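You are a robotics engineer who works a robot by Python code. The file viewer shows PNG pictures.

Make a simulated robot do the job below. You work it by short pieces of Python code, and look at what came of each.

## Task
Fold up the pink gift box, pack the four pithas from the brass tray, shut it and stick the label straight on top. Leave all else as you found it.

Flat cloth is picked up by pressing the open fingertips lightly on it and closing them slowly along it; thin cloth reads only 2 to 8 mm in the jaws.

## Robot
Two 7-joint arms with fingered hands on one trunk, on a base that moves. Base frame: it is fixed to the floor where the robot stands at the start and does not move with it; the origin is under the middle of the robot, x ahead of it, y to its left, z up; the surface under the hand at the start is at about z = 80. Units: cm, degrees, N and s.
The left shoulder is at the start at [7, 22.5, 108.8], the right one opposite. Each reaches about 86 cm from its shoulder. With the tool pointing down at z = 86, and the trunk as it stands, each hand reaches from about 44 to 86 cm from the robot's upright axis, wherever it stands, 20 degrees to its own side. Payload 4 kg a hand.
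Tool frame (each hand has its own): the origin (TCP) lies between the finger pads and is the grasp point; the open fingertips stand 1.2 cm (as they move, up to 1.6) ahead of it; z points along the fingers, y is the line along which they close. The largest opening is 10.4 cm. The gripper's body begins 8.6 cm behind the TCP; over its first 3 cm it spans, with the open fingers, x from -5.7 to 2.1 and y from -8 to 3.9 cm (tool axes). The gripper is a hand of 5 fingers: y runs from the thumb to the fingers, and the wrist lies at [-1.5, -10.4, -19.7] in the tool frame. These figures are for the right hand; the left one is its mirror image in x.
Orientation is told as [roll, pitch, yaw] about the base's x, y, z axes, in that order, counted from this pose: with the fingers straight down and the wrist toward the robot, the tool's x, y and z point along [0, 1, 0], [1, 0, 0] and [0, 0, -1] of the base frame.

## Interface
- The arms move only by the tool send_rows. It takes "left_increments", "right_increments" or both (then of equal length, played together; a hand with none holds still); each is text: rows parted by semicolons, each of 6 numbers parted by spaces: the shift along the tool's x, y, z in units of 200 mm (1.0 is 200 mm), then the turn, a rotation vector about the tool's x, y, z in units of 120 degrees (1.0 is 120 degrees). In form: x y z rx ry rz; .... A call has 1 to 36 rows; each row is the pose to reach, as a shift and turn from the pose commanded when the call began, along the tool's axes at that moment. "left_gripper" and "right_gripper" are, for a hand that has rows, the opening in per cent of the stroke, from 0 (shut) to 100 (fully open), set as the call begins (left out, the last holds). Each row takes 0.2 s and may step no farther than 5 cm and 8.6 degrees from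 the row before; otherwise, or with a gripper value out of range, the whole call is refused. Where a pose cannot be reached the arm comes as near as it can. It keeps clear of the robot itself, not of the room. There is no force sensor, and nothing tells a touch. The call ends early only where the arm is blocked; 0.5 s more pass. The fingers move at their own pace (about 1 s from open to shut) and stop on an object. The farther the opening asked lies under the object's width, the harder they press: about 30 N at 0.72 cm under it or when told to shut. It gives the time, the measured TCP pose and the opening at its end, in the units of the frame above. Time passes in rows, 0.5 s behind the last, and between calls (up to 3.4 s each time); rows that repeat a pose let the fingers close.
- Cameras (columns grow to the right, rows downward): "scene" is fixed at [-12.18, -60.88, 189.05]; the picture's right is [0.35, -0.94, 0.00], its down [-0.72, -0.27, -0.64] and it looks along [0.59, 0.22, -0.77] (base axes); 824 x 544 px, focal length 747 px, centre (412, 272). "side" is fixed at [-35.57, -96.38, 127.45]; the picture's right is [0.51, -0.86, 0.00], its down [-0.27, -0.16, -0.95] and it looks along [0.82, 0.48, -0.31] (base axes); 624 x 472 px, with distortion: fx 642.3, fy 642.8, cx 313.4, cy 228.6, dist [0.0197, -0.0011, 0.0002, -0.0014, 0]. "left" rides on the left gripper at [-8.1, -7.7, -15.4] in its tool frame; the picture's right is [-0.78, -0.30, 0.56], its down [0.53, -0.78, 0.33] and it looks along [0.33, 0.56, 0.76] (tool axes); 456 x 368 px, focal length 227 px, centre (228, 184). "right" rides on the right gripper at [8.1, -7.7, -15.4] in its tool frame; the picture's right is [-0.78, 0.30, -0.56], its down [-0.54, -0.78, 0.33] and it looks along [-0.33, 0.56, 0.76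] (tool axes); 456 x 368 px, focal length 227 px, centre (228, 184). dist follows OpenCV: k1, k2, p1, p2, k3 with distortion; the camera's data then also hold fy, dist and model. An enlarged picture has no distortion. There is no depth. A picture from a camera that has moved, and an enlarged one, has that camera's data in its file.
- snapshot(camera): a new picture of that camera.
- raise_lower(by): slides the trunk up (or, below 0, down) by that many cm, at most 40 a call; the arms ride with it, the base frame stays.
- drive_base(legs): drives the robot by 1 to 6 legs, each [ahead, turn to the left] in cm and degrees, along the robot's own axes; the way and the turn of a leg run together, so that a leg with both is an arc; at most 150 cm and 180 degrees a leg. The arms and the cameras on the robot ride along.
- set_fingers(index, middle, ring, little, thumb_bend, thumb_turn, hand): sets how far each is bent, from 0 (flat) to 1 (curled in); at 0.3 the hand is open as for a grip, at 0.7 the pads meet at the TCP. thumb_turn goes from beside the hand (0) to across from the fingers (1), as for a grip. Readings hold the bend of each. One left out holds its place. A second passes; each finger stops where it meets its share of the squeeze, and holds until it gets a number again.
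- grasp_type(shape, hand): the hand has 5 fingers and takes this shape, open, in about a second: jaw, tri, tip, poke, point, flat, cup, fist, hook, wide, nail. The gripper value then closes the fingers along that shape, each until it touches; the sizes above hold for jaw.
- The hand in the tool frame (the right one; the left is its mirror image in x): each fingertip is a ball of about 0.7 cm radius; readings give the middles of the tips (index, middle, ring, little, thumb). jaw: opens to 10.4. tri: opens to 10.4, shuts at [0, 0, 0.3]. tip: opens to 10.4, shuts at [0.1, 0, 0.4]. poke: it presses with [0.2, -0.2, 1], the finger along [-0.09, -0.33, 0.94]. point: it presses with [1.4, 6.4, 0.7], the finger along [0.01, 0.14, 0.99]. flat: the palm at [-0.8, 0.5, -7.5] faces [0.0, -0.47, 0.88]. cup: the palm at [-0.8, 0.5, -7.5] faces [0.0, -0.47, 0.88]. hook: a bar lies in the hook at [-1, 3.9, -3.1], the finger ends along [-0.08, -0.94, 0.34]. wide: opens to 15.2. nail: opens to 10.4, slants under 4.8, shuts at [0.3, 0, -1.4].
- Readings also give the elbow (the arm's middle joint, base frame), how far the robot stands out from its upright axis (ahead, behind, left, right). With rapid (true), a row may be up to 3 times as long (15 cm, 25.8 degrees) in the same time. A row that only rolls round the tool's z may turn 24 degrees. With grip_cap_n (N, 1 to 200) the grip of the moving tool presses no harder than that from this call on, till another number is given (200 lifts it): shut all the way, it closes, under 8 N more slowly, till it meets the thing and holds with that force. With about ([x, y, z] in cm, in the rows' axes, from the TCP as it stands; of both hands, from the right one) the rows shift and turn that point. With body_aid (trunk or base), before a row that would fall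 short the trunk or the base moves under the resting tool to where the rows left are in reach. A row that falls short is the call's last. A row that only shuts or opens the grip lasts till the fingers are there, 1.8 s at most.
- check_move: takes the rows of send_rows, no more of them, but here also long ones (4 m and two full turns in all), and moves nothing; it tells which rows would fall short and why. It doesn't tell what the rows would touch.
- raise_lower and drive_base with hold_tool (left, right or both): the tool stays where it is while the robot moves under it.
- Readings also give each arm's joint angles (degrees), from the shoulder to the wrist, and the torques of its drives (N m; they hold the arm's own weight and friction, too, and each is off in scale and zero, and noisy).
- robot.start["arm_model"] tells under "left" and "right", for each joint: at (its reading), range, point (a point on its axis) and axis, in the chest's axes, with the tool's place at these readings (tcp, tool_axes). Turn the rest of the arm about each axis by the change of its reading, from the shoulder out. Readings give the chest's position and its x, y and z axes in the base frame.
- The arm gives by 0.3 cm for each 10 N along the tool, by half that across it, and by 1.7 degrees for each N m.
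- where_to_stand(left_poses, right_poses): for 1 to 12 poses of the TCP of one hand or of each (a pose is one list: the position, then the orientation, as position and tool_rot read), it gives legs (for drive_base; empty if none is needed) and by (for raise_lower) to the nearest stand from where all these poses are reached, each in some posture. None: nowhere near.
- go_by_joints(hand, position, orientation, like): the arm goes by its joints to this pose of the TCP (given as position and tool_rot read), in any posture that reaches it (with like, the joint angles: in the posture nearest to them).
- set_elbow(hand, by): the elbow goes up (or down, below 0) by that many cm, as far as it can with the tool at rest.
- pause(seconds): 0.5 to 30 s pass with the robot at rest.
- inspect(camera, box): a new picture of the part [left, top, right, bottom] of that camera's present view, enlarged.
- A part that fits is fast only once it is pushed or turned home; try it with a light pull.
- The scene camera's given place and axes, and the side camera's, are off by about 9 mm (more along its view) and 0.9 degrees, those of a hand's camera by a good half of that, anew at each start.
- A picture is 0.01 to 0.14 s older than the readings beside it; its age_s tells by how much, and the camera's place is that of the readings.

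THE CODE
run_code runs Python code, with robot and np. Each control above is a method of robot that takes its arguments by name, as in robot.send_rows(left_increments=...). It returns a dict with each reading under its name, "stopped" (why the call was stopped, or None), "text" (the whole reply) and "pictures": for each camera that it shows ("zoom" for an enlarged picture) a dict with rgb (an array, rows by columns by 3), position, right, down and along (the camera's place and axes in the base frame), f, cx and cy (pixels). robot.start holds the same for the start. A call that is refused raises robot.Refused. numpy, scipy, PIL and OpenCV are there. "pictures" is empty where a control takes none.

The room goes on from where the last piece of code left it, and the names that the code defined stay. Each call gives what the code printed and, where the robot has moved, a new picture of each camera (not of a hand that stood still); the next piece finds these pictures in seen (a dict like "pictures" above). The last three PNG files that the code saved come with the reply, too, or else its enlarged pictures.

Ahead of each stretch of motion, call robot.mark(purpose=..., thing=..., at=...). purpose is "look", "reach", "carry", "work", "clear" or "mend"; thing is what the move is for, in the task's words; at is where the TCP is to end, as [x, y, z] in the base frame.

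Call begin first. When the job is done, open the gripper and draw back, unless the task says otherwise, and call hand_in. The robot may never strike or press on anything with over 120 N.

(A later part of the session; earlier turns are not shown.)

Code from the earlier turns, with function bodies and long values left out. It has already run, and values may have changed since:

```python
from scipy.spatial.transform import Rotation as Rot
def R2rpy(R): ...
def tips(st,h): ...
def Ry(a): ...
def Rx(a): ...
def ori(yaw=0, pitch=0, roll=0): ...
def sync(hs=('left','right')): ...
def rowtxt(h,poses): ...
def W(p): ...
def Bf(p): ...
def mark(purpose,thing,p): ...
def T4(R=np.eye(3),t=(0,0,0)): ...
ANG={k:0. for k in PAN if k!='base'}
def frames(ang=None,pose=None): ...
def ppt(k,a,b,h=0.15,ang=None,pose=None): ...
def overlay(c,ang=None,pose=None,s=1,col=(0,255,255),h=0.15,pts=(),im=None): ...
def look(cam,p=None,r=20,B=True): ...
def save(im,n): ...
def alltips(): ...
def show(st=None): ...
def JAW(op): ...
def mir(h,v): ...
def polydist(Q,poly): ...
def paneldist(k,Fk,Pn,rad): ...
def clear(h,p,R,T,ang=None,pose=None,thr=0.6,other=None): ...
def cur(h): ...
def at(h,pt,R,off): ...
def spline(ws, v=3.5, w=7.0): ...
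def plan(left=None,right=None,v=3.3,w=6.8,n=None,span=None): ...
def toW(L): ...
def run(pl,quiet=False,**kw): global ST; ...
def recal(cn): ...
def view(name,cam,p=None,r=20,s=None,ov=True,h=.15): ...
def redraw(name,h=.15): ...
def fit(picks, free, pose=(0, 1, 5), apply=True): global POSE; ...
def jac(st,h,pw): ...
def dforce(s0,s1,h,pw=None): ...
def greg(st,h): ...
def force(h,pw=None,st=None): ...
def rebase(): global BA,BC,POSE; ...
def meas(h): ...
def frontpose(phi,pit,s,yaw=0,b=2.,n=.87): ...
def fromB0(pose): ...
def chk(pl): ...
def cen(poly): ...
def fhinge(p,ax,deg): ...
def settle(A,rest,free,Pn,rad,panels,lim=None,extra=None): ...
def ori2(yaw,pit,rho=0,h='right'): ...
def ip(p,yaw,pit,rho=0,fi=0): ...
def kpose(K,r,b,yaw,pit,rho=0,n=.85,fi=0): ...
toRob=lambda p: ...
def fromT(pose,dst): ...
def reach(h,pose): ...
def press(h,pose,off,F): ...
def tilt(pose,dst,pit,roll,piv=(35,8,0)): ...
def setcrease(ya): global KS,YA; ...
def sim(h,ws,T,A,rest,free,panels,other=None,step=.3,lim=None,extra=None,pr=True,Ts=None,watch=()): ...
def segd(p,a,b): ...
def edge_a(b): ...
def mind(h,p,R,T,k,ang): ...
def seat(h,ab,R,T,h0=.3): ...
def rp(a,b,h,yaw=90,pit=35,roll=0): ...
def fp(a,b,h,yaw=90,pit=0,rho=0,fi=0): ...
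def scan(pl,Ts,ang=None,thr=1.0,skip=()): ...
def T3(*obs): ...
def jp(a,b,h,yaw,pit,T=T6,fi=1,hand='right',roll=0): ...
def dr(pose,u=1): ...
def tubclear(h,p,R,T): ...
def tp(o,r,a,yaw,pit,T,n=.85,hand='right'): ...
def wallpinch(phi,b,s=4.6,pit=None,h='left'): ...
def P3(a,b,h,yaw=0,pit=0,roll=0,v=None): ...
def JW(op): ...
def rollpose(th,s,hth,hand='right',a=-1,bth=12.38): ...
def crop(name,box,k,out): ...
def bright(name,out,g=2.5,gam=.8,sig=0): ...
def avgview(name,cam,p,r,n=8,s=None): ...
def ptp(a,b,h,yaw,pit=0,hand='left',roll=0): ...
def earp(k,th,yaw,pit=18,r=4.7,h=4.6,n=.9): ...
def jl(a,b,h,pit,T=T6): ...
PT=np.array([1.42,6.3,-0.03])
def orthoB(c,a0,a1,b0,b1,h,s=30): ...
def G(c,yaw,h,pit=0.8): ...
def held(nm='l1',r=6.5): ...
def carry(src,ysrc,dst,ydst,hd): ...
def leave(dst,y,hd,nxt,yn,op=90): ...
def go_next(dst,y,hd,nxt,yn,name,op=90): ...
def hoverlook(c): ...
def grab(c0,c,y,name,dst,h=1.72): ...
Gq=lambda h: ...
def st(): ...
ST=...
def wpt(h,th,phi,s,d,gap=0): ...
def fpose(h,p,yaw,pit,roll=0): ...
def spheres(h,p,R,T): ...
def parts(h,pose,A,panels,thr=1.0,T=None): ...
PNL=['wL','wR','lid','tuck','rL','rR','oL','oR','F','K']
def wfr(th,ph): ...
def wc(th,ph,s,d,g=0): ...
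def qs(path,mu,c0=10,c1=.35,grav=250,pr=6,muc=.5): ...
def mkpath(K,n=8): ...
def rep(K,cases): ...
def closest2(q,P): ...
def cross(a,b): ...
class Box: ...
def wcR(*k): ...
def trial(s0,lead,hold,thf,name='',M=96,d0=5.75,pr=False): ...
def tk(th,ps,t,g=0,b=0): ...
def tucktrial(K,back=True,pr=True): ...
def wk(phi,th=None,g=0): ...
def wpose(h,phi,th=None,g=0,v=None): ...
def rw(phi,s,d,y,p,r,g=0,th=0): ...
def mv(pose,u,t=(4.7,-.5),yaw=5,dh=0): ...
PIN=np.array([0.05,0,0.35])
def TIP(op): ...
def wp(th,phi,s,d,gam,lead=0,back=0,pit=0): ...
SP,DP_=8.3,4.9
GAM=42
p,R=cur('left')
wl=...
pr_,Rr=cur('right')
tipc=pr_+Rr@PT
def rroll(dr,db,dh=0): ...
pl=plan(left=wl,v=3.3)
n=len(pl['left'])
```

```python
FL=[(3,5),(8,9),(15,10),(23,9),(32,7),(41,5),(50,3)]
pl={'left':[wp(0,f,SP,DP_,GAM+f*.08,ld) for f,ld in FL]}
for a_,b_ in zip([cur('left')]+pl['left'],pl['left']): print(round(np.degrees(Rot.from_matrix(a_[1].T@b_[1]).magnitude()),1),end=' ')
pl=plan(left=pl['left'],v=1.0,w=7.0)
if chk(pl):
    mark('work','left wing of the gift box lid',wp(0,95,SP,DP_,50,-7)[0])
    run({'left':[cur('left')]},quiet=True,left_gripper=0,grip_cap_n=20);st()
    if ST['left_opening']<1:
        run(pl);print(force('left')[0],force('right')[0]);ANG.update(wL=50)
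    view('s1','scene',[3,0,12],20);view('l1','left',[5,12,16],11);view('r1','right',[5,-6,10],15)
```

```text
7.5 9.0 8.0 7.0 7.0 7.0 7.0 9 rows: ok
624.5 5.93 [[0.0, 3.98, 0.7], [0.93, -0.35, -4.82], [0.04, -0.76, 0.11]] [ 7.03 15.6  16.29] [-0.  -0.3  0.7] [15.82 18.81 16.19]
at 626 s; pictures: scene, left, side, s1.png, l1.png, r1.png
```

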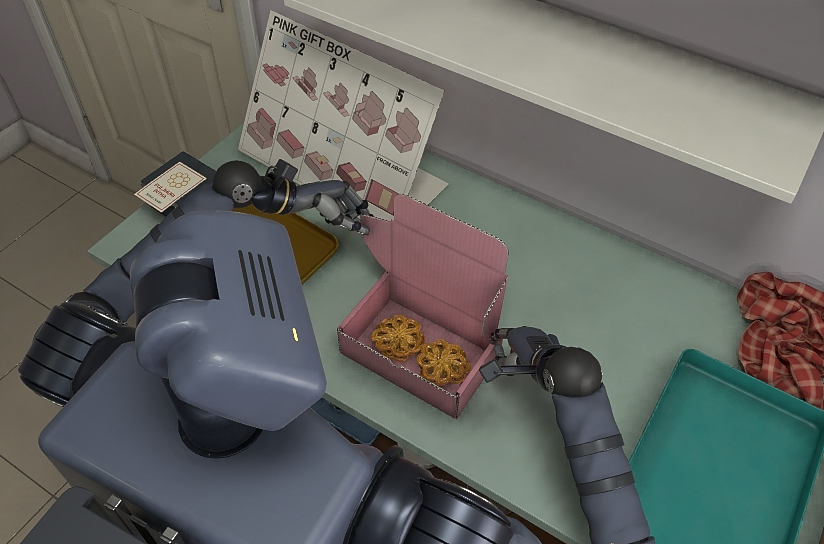

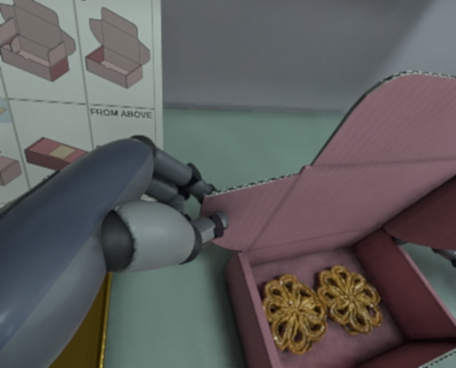

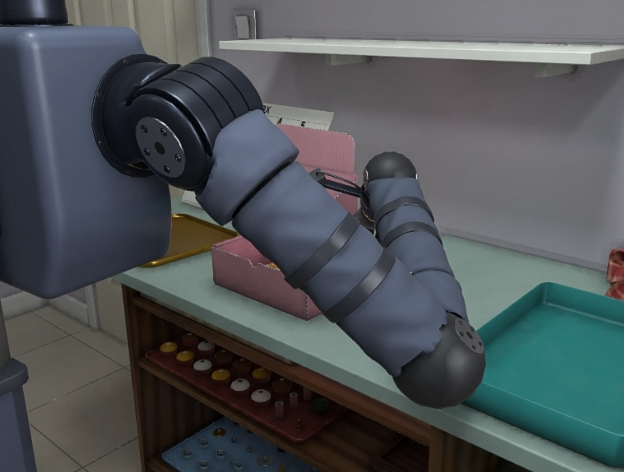

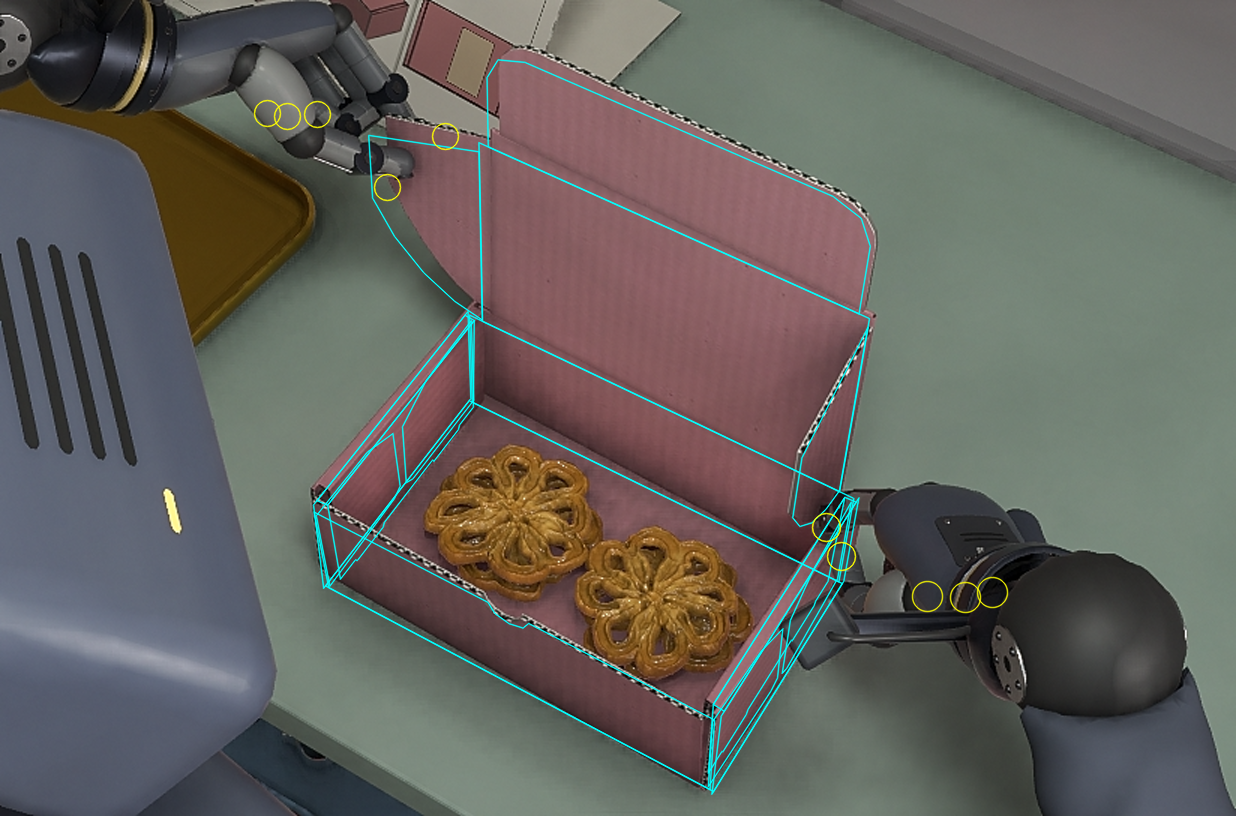

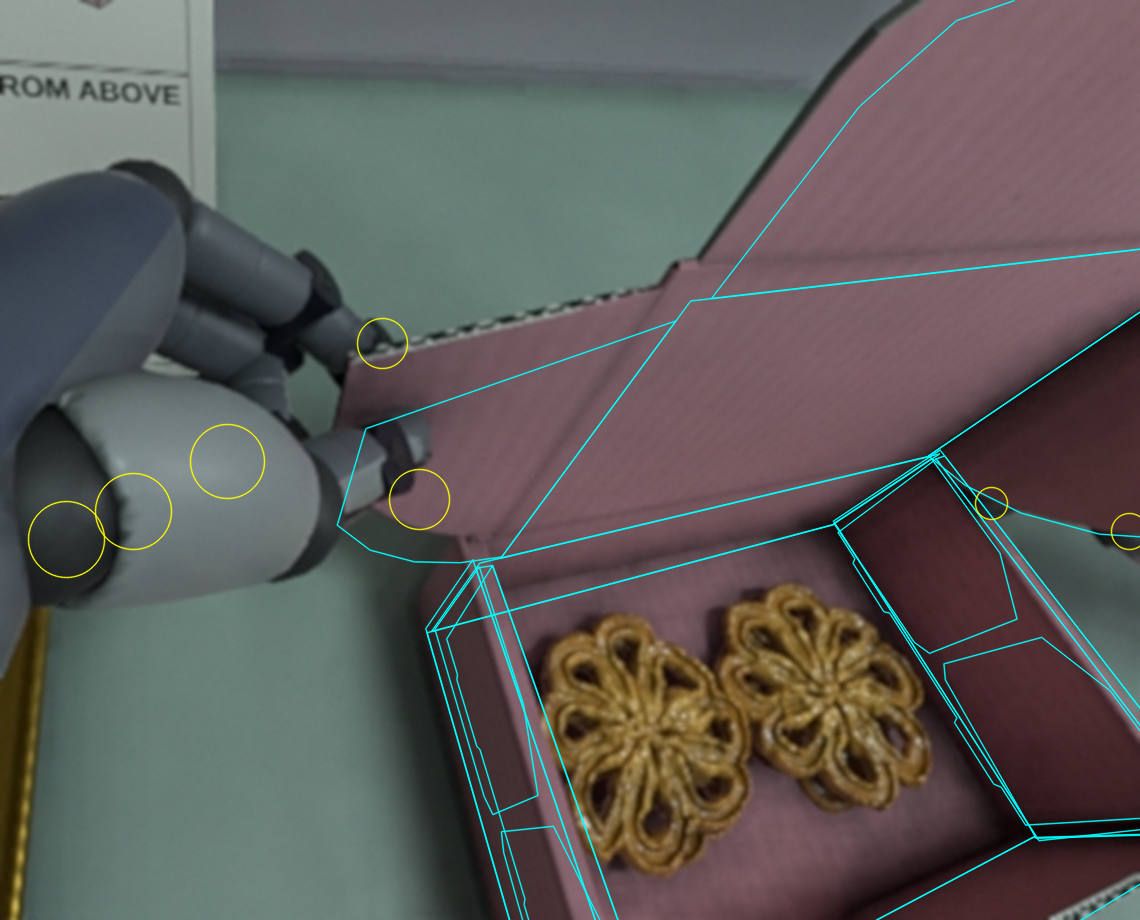

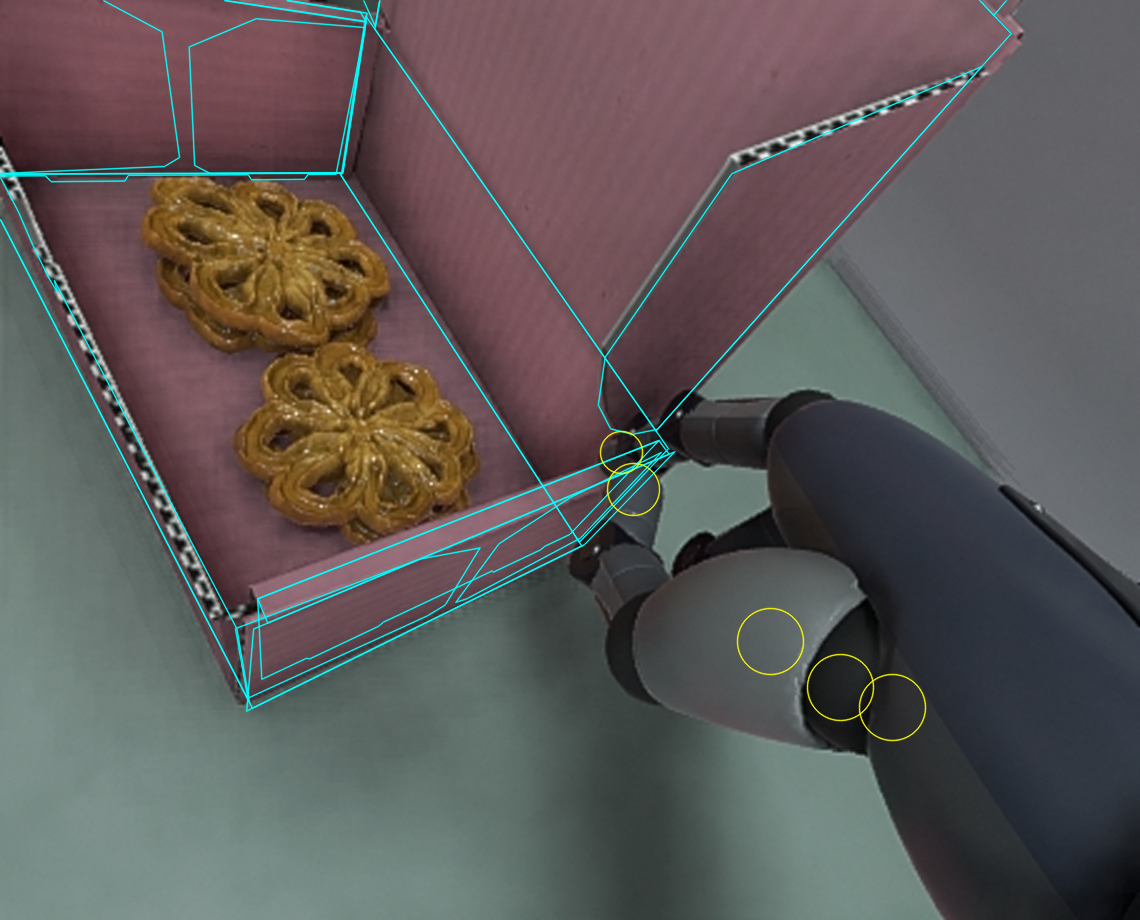

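```python
r_=robot.snapshot(camera='left');print({k:v for k,v in r_.items() if k.startswith('left') or k=='time_s'})
view('s1','scene',[7,14,16],8,ov=False);view('l1','left',[7,15,16],6,ov=False);view('s2','scene',[3,0,12],20)
```

```text
{}
at 626 s; pictures: s1.png, l1.png, s2.png
```

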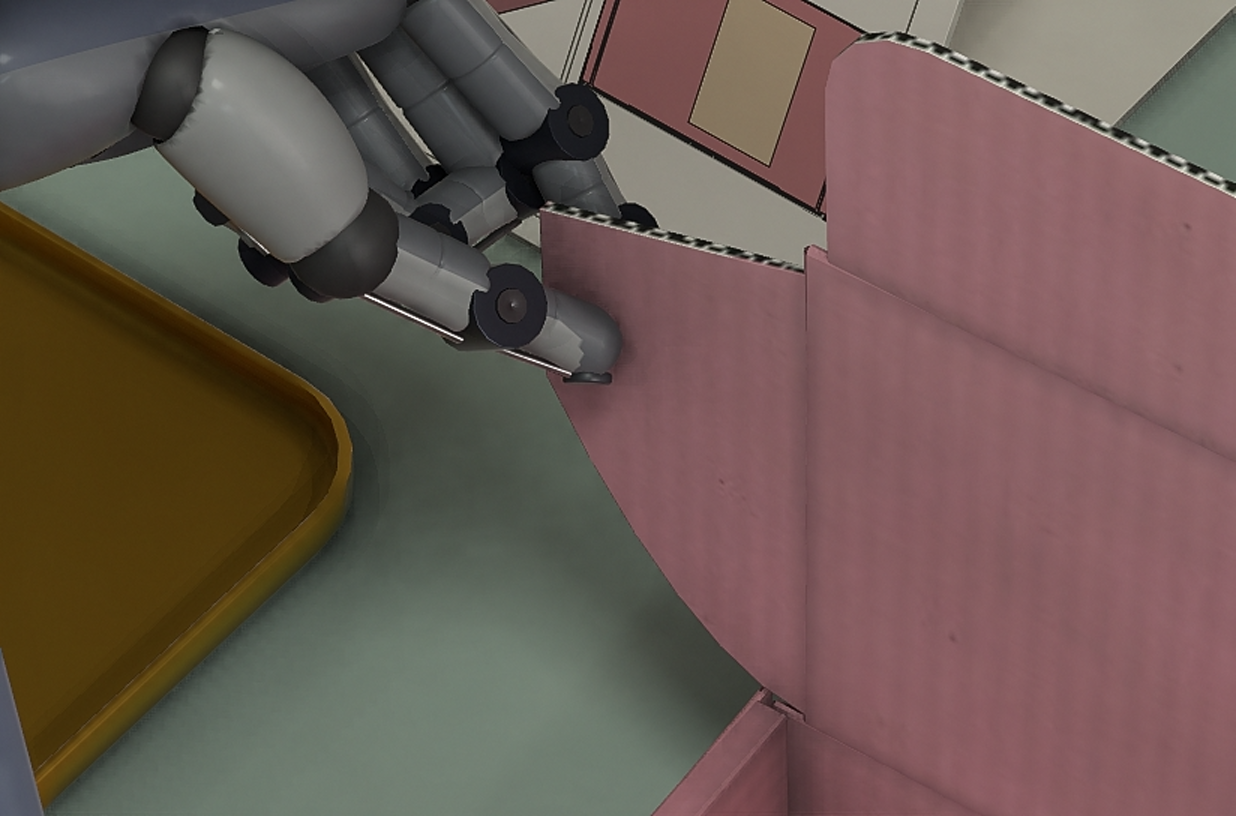

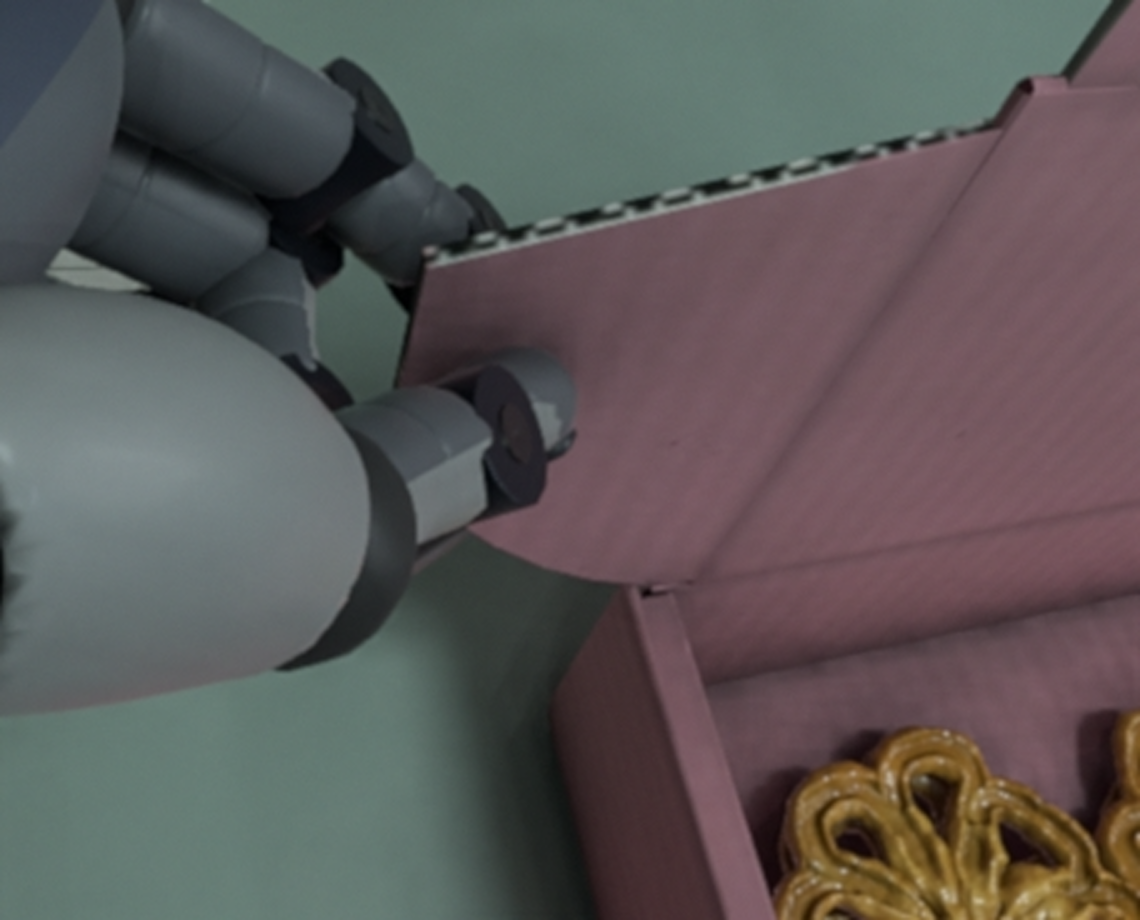

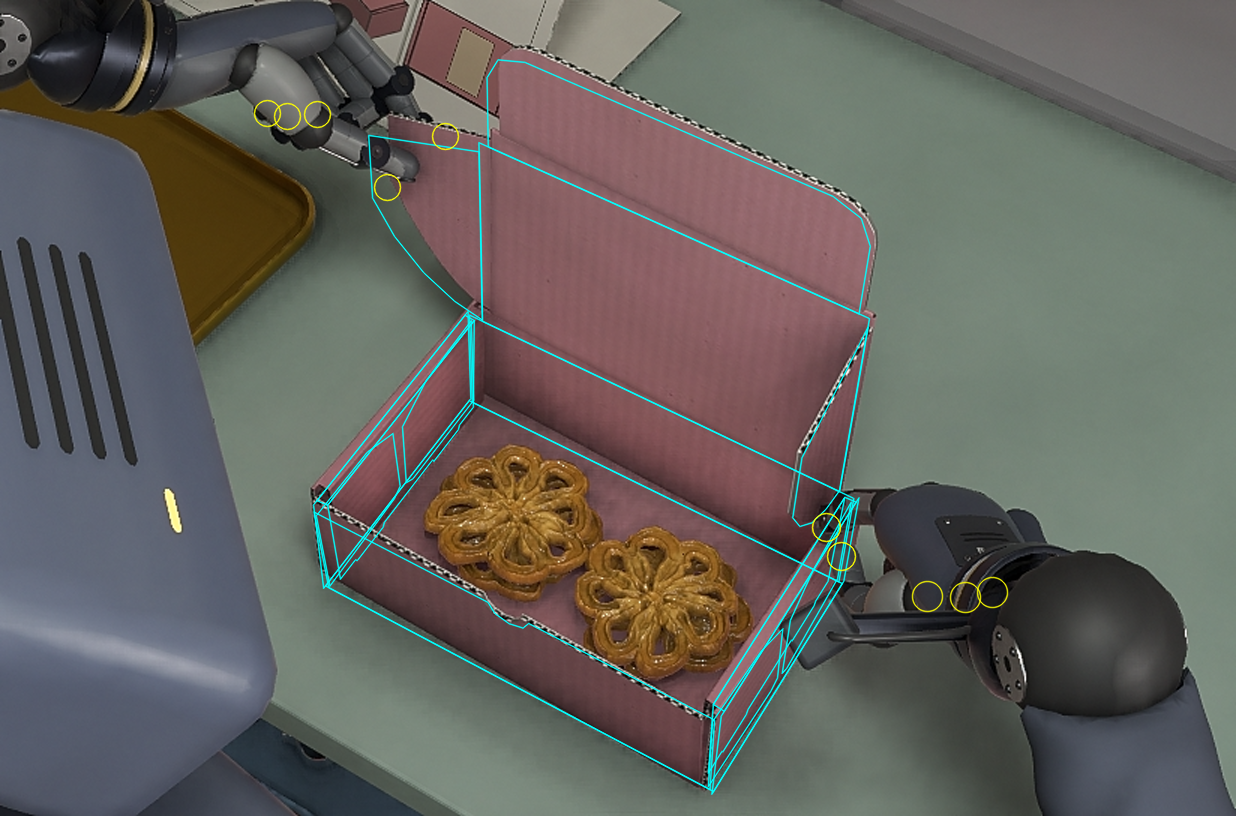

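```python
ST=robot.pause(seconds=0.5);st();show()
view('s1','scene',[3,0,12],20,ov=False);view('l1','left',[7,15,16],9,ov=False);view('r1','right',[5,-6,10],15,ov=False)
```

```text
626.2 0.83 [[-0.18, 2.06, 0.36], [0.88, -0.11, -5.52], [-0.09, 0.87, 0.01]] [ 7.01 15.53 16.29] [0.2 0.9 0.9] [16.19 19.31 16.35]
t 626.2 stopped None
left B [ 7.01 15.53 16.29] rpy [-48.3   0.1   0.1] err [ 0.02 -0.16 -0.02] [-0.3  0.1 -0.4] open 0.83 tip [0.59, 0.98, 1.0, 1.0, 0.7, 1.0]
   tips [[9.07, 15.15, 16.19], [6.89, 20.24, 19.31], [6.42, 21.98, 18.72], [6.39, 23.14, 18.18], [7.88, 15.47, 16.35]]
   q [24.9, 39.4, -17.0, 109.7, 68.0, -62.2, 42.2] tau [11.07, 5.4, 5.22, 3.65, 0.04, 1.03, -0.11]
right B [-1.00e-02 -1.58e+01  7.88e+00] rpy [ 8.8 -3.5 35.3] err [-0.11  0.28  0.64] [ 1.1 -1.1 -0.1] open 0.0 point [0.28, 1.0, 1.0, 1.0, 0.98, 0.87]
   tips [[4.33, -11.04, 8.53], [0.21, -17.83, 13.4], [0.83, -19.4, 13.69], [1.6, -20.38, 13.86], [1.58, -13.0, 11.05]]
   q [17.0, 44.0, -22.6, 124.6, 52.2, -72.3, 13.7] tau [5.19, 10.21, 1.93, 0.51, 0.06, -0.72, -0.34]
at 626 s; pictures: scene, side, s1.png, l1.png, r1.png
```

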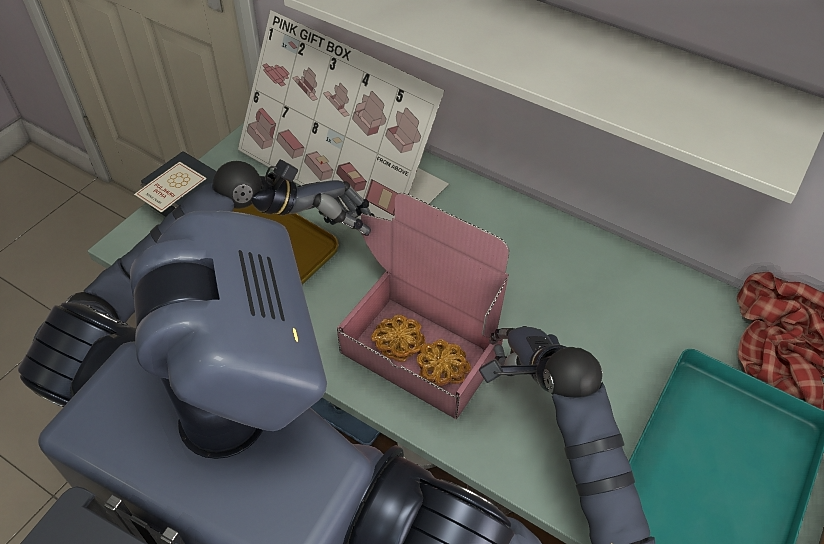

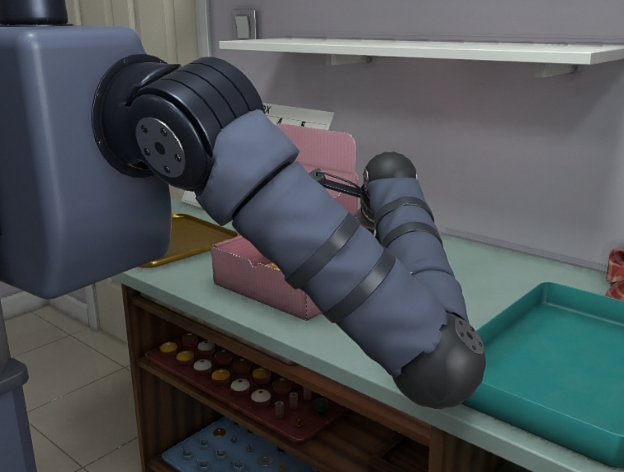

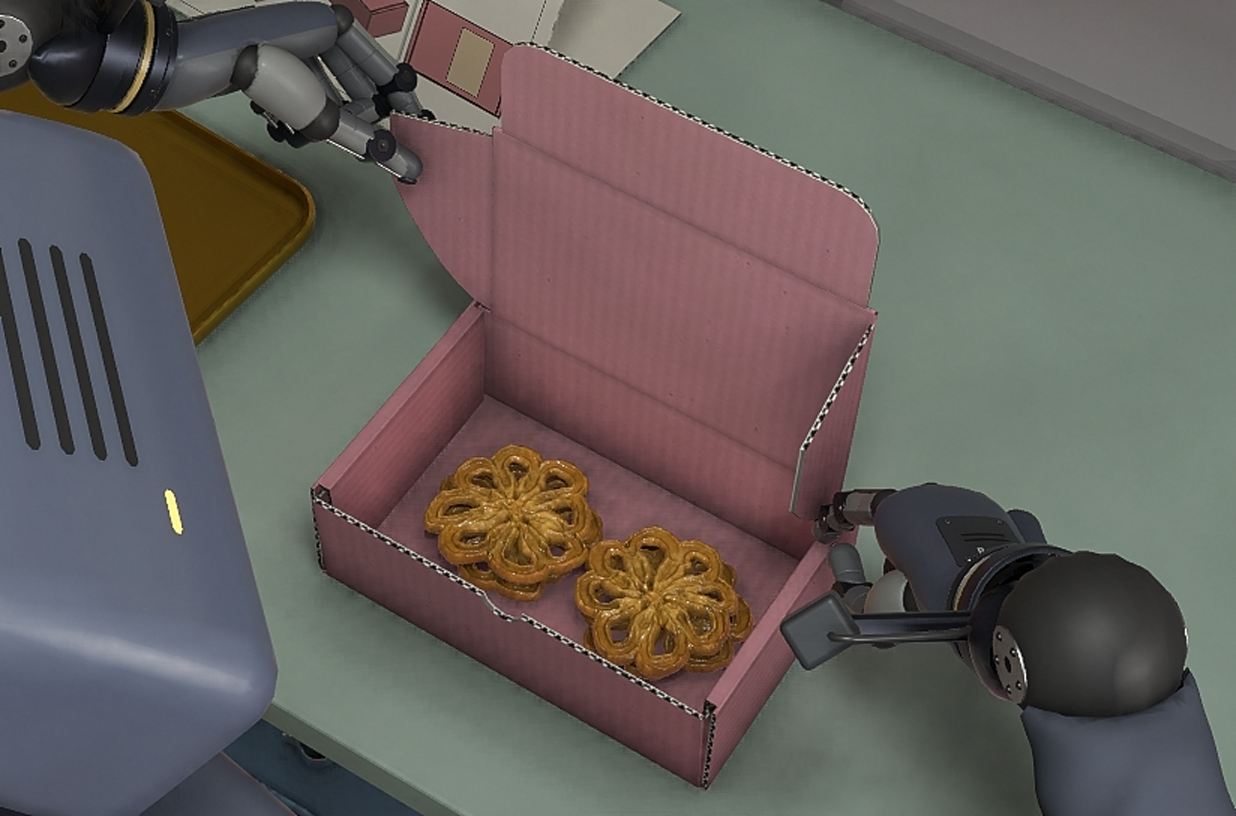

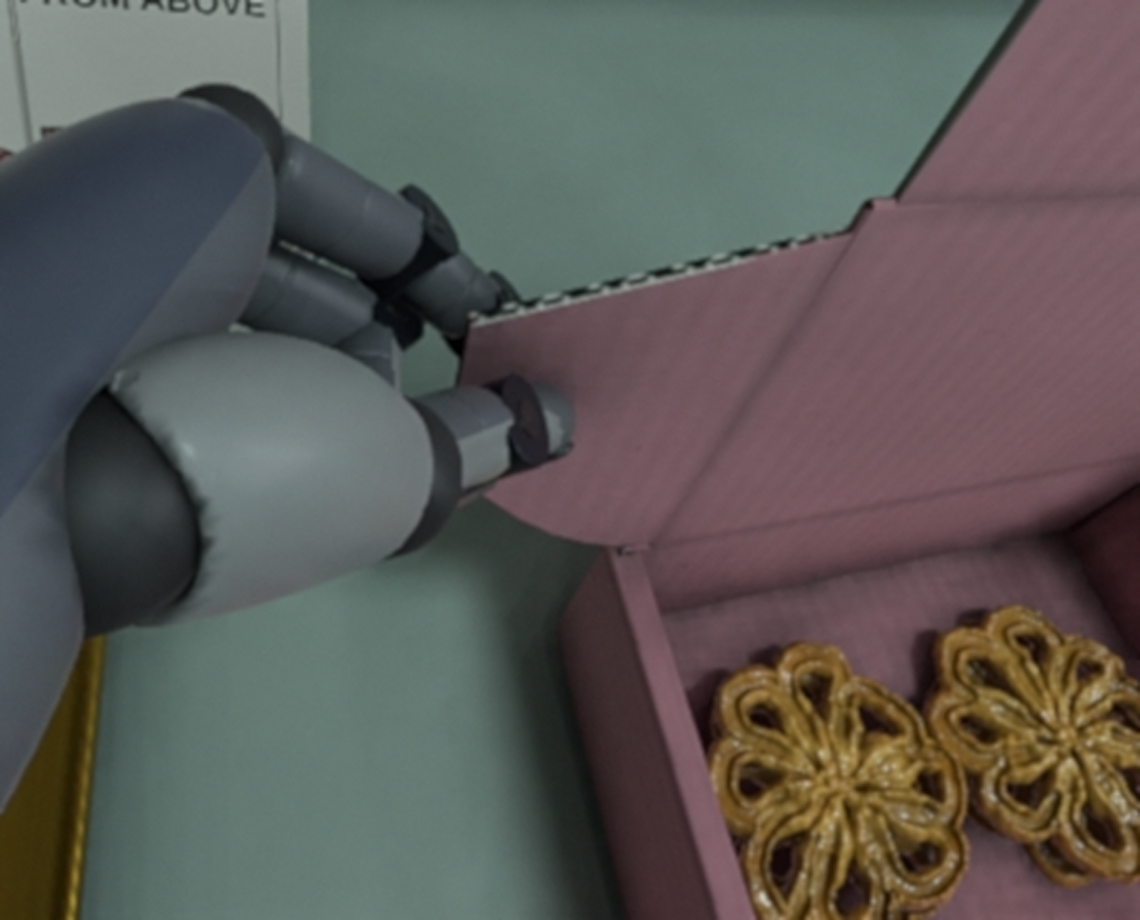

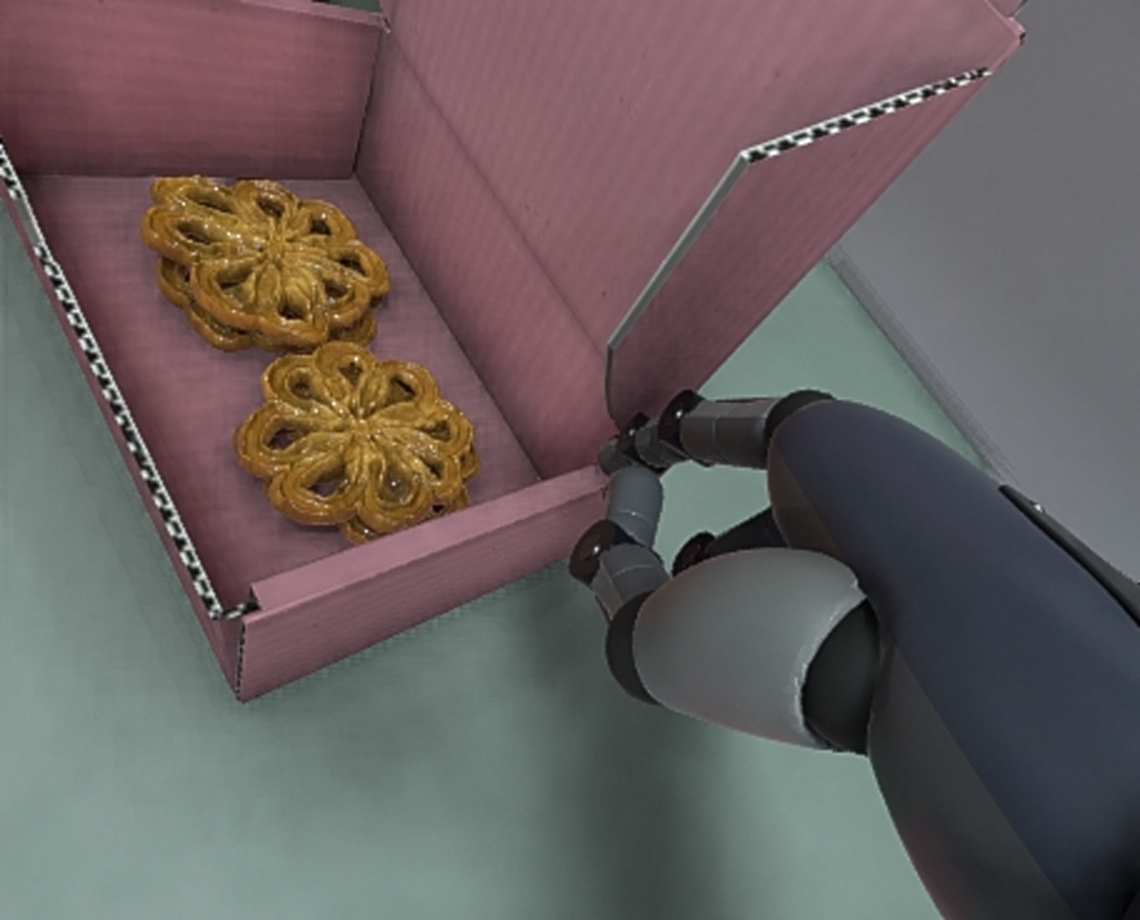

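```python
picks=[('s1','F',(-14.57,11.3,0.15),(313,490)),('s1','F',(-14.57,-11.3,0.15),(706,717)),('s1','tuck',(28.45,9.97,.3),(501,131)),('s1','wR',(25.43,-17.0,.15),(802,449)),('s1','wL',(25.43,17.0,.3),(391,116)),('s1','wL',(27.8,10.5,.3),(492,135)),('s1','base',(-7.18,11.6,0),(322,571)),('s1','base',(-7.18,-11.6,0),(707,789)),('s1','lid',(14.8,10.5,.3),(490,308)),('s1','lid',(28.45,-10.5,.15),(874,313)),
('r1','wR',(25.43,-17.0,.15),(745,157)),('r1','base',(-7.18,-11.6,0),(243,702)),('l1','wL',(25.43,17.0,.15),(472,319)),('l1','wL',(27.8,10.5,.15),(851,233)),('l1','lid',(14.8,10.5,.3),(650,546))]
fit(picks,['lid','wR','wL']);rebase()
PIN=np.array([.13,1.47,.2]);p,R=cur('left');pc=p+R@mir('left',PIN);o,E=wfr(ANG['lid'],ANG['wL']);q=E@(pc-o);print(q,R2rpy(R),Bf(tips(ST,'right'))[0]);SP,DP_=q[0],q[1]
y0=R2rpy(R)[2]
FL=[(0,5),(5,7),(11,8),(18,8),(26,7),(34,6),(42,4),(50,3)]
ws=[wp(ANG['lid']*max(0,1-f/20),f,SP,DP_,GAM+f*.08,ld) for f,ld in FL]
print([np.round(w[0]+w[1]@mir('left',PIN),2).tolist() for w in ws],pc)
```

```text
pose [ 0.49  0.25  0.    0.    0.   -2.24] {'lid': -1.8, 'wR': 88.0, 'wL': -3.5} res [0.26 0.16 0.11 0.02 0.13 0.16 0.13 0.14 0.15 0.02 0.03 0.11 0.04 0.22
 0.1 ]
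box [ 53.8  -37.7   79.79] -11.88
[ 8.46616799  5.01965785 -0.23809419] [-4.80000000e+01  1.27222187e-14  2.74379417e+00] [  4.27988164 -11.12715116   8.53352685]
[[7.29, 15.52, 16.28], [6.79, 15.5, 16.29], [6.19, 15.43, 16.3], [5.51, 15.27, 16.29], [4.83, 15.01, 16.29], [4.22, 14.66, 16.29], [3.67, 14.23, 16.29], [3.18, 13.73, 16.29]] [ 7.36542424 15.52479556 16.27982118]
at 626 s; pictures: none, as the robot has not moved
```

```python
FL=[(-2,8),(1,13),(6,16),(13,17),(21,16),(30,14),(40,11),(50,9)]
ws=[wp(ANG['lid']*min(1,max(0,1-f/20)),f,SP,DP_,GAM+f*.08,ld) for f,ld in FL]
pl=plan(left=ws,v=1.0,w=7.0)
if chk(pl):
    mark('work','left wing of the gift box lid',wp(0,95,SP,DP_,50,-7)[0])
    run(pl);st();print(force('right')[0]);ANG.update(wL=50,lid=0)
    view('s1','scene',[3,0,12],20);view('l1','left',[5,10,14],13);view('r1','right',[5,-2,12],17)
```

```text
10 rows: ok
t 628.6 stopped None
left B [ 2.3  13.07 16.51] rpy [-44.6  -0.3  59.7] err [0.08 0.48 0.17] [-0.  -0.7  0.7] open 0.93 tip [0.57, 0.99, 1.0, 1.0, 0.7, 1.0]
   tips [[3.86, 14.8, 16.43], [-1.62, 15.24, 19.91], [-3.39, 15.99, 19.44], [-4.59, 16.45, 18.94], [2.83, 14.25, 16.64]]
   q [18.2, 15.1, -32.4, 134.4, -15.8, -100.7, 97.1] tau [8.15, -2.12, -0.09, 3.98, 0.44, 0.92, -0.21]
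right B [  0.24 -16.03   7.9 ] rpy [ 8.8 -3.5 37.6] err [-0.01  0.3   0.66] [ 1.1 -1.  -0.1] open 9.61 point [0.3, 1.0, 1.0, 1.0, 0.98, 0.87]
   tips [[4.34, -11.32, 8.49], [0.54, -18.05, 13.42], [1.22, -19.59, 13.71], [2.03, -20.55, 13.88], [1.71, -13.17, 11.07]]
   q [16.9, 44.0, -22.6, 124.6, 52.2, -72.3, 13.7] tau [5.11, 10.02, 1.74, 0.58, 0.1, -0.83, -0.3]
628.6 0.93 [[-0.27, 2.28, 0.4], [0.81, -0.09, -5.57], [0.02, 1.29, -0.19]] [ 2.3  13.07 16.51] [-1.6 -4.9 -0.5] [16.43 19.91 16.64]
[-3.2 -2.6 -7.9]
at 629 s; pictures: scene, right, left, side, s1.png, l1.png, r1.png
```

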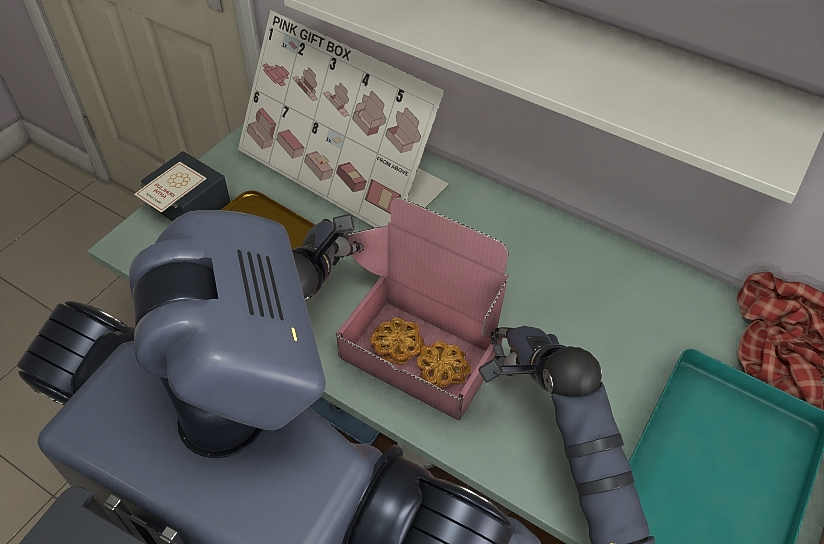

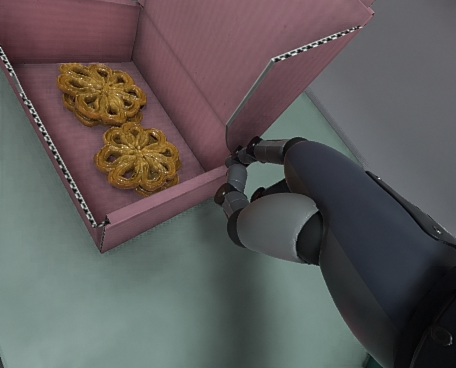

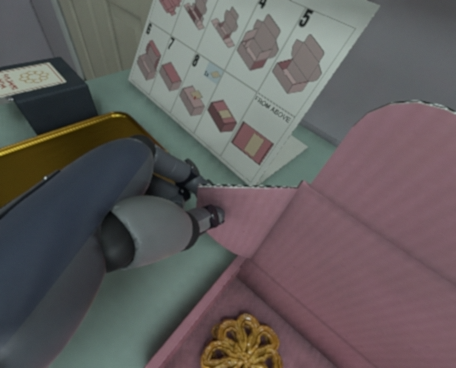

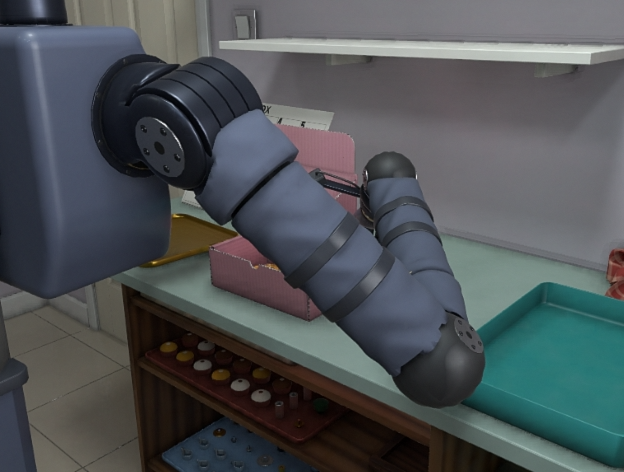

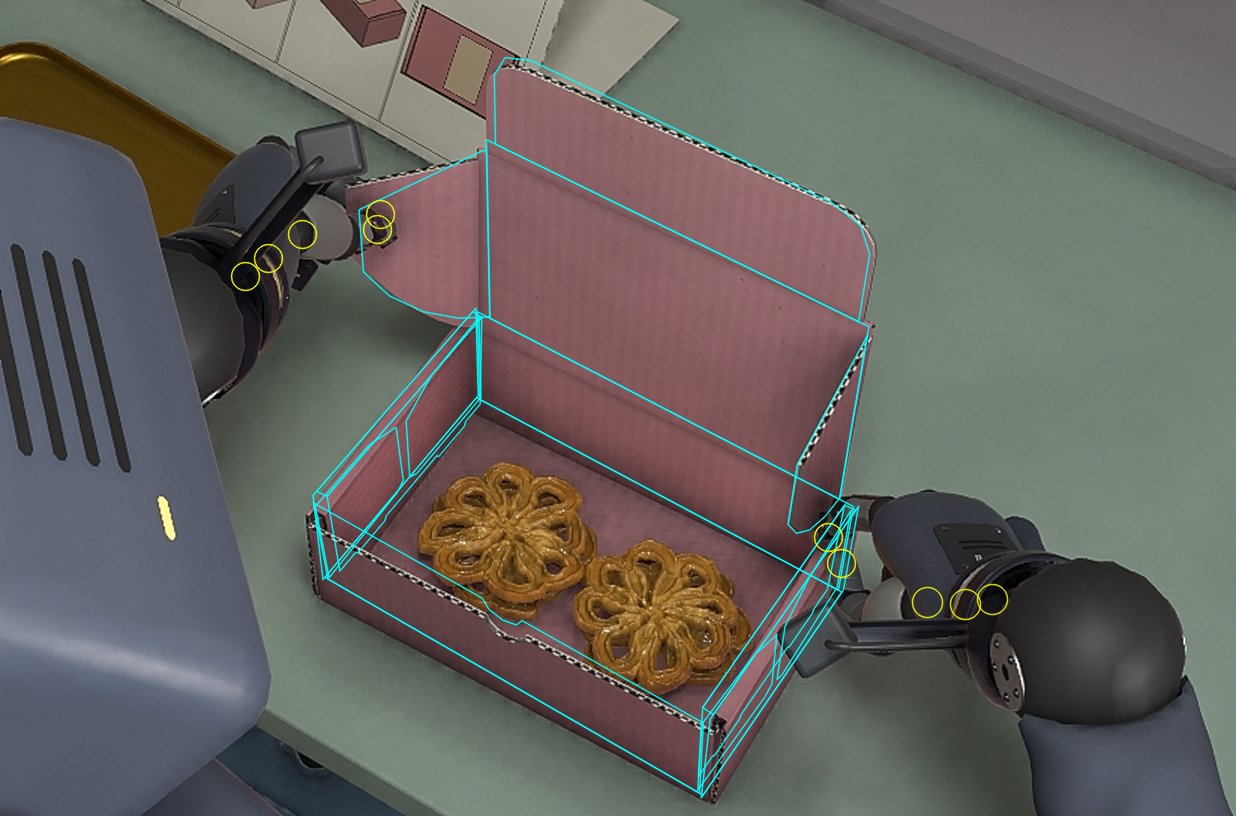

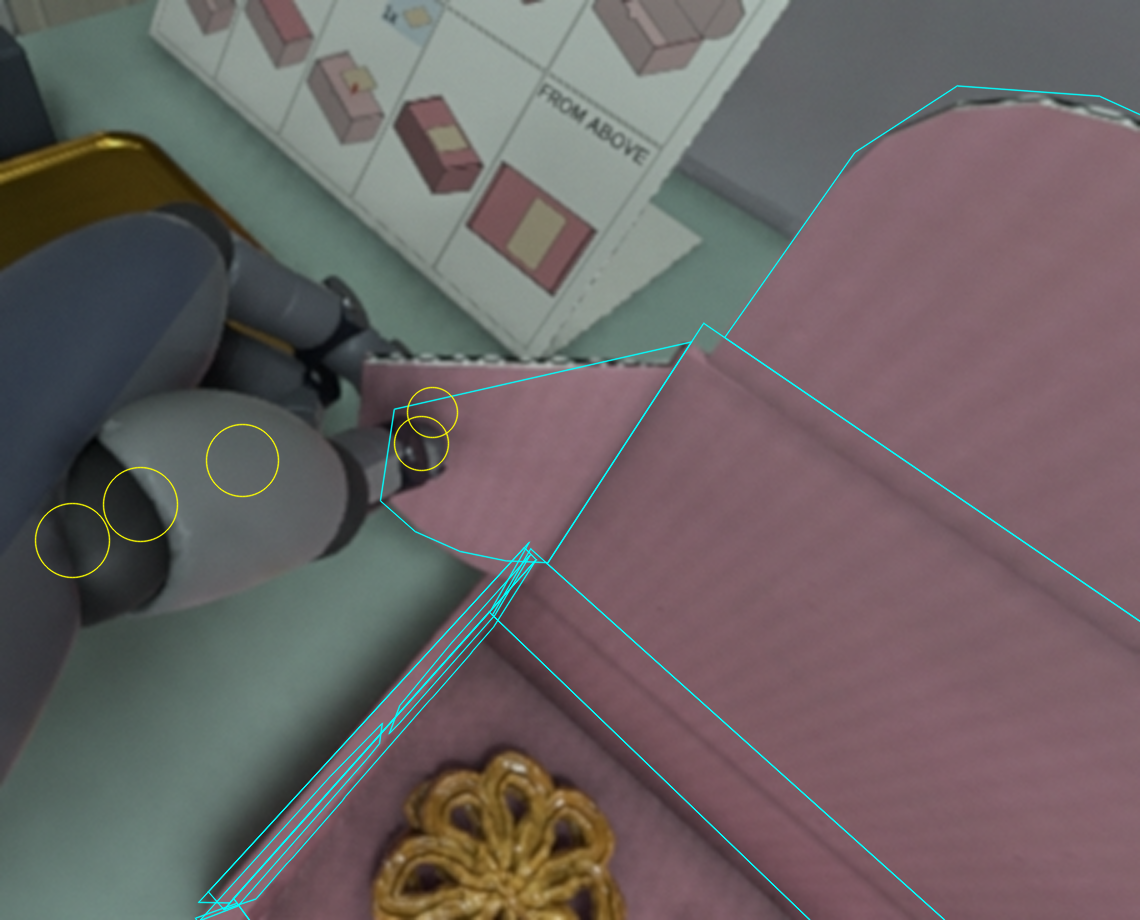

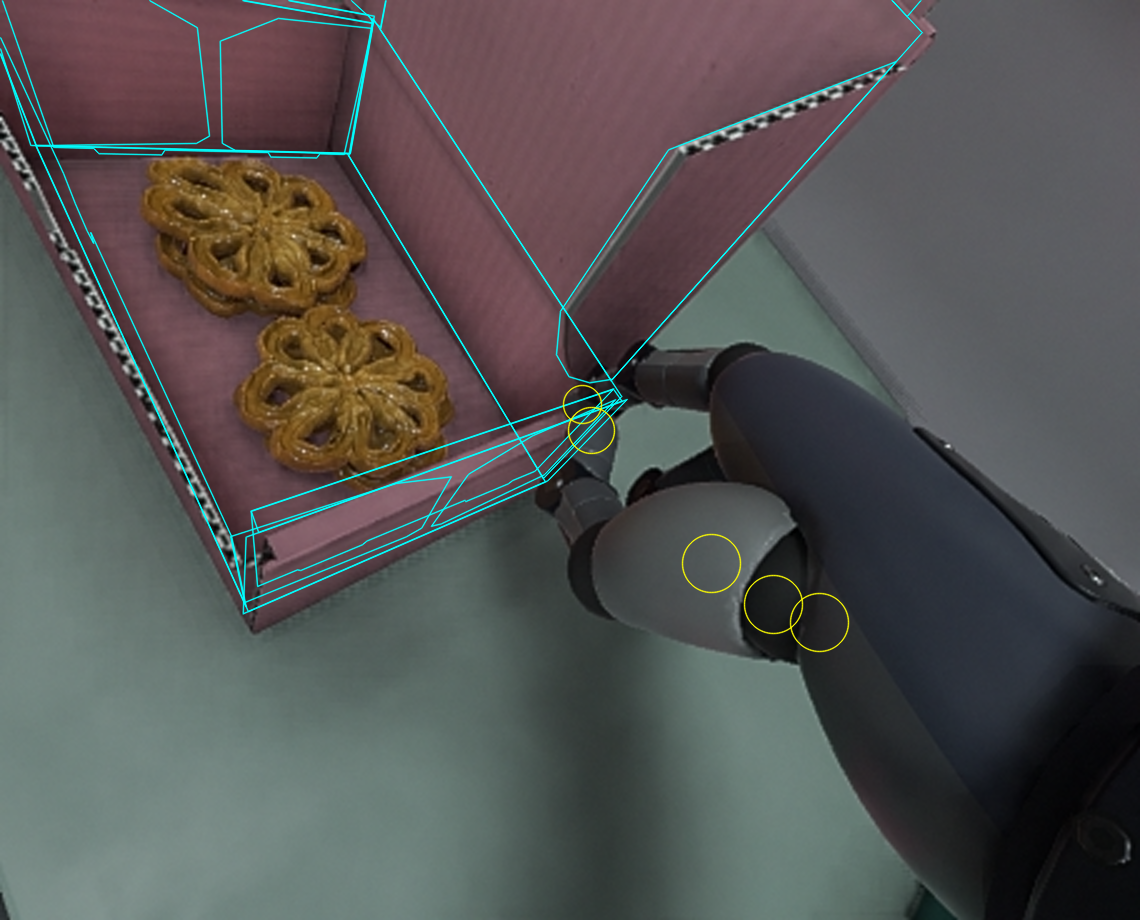

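```python
picks=[('s1','F',(-14.57,11.3,0.15),(308,519)),('s1','F',(-14.57,-11.3,0.15),(716,732)),('s1','tuck',(28.45,9.97,.3),(486,151)),('s1','wR',(25.43,-17.0,.15),(802,461)),('s1','wL',(25.43,17.0,.3),(347,188)),('s1','wL',(27.8,10.5,.3),(477,158)),('s1','base',(-7.18,11.6,0),(318,596)),('s1','base',(-7.18,-11.6,0),(714,803)),('s1','lid',(14.8,10.5,.3),(478,327)),('s1','lid',(28.45,-10.5,.15),(872,326)),
('r1','wR',(25.43,-17.0,.15),(682,152)),('r1','base',(-7.18,-11.6,0),(253,632)),('l1','wL',(25.43,17.0,.15),(366,360)),('l1','wL',(27.8,10.5,.15),(672,363))]
fit(picks,['lid','wR','wL']);rebase()
PIN=np.array([.12,1.78,.1]);p,R=meas('left');pc=p+R@mir('left',PIN);o,E=wfr(ANG['lid'],ANG['wL']);q=E@(pc-o);print(q,R2rpy(R),Bf(tips(ST,'right'))[0],'elbow',Bf(ST['left_elbow']).round(1),edge_a(25));SP,DP_=q[0],q[1]
print(cur('left')[0]+cur('left')[1]@mir('left',PIN),pc)
def lpath(gend,yend,thf=46,gfin=None):
    f0=ANG['wL'];y0=R2rpy(cur('left')[1])[2];g0=46;gfin=gfin or gend;ws=[]
    for u in np.linspace(0,1,9)[1:]:
        f=f0+(95-f0)*u;ws.append(wp(0,f,SP,DP_,g0+(gend-g0)*u,y0+(yend-y0)*u-f))
    w2=[wp(thf*u,95,SP,DP_,gend+(gfin-gend)*u,yend-95) for u in np.linspace(0,1,9)[1:]]
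    return ws,w2
for g,y,gf in[(46,95,38),(35,95,35),(46,85,38),(30,100,30),(55,90,40)]:
    ws,w2=lpath(g,y,46,gf);print(g,y,gf,end=' ');chk({'left':ws+w2})
```

```text
pose [-0.43 -0.23  0.    0.    0.    2.4 ] {'lid': -0.9, 'wR': 88.5, 'wL': 30.7} res [0.18 0.22 0.13 0.05 0.15 0.06 0.12 0.08 0.12 0.18 0.02 0.1  0.29 0.17]
box [ 53.33 -37.84  79.79] -9.48
[ 8.67373368  4.93420864 -0.31625429] [-44.6        -0.3        57.2792625] [  4.30277272 -11.27997002   8.49065197] elbow [-29.8  29.2   7.9] -13.715437558090558
[ 4.30023258 14.09402135 16.35115538] [ 4.38001456 14.5831359  16.53697574]
46 95 38 16 rows: left hand would fall short: row 7, 8, 9, 10, 11, 12, 13 (row 7: the arm would meet the robot's body; short by 0.7 cm and 5.0 degrees; another posture of the arm reaches the last pose; with body_aid the robot looks for a place from which the rows are in reach)
left 
35 95 35 16 rows: ok
46 85 38 16 rows: left hand would fall short: row 8 (row 8: the arm would meet the robot's body; short by 0.3 cm and 2.0 degrees; another posture of the arm reaches the last pose; with body_aid the robot looks for a place from which the rows are in reach)
left 
30 100 30 16 rows: left hand would fall short: row 9 (row 9: the arm would meet the robot's body; short by 1.0 cm and 1.0 degrees; another posture of the arm reaches the last pose; with body_aid the robot looks for a place from which the rows are in reach)
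left 
55 90 40 16 rows: left hand would fall short: row 6, 7, 8, 9, 10, 11, 12, 13 (row 6: the arm would meet the robot's body; short by 0.6 cm and 4.0 degrees; another posture of the arm reaches the last pose; with body_aid the robot looks for a place from which the rows are in reach)
left
at 629 s; pictures: scene, side
```

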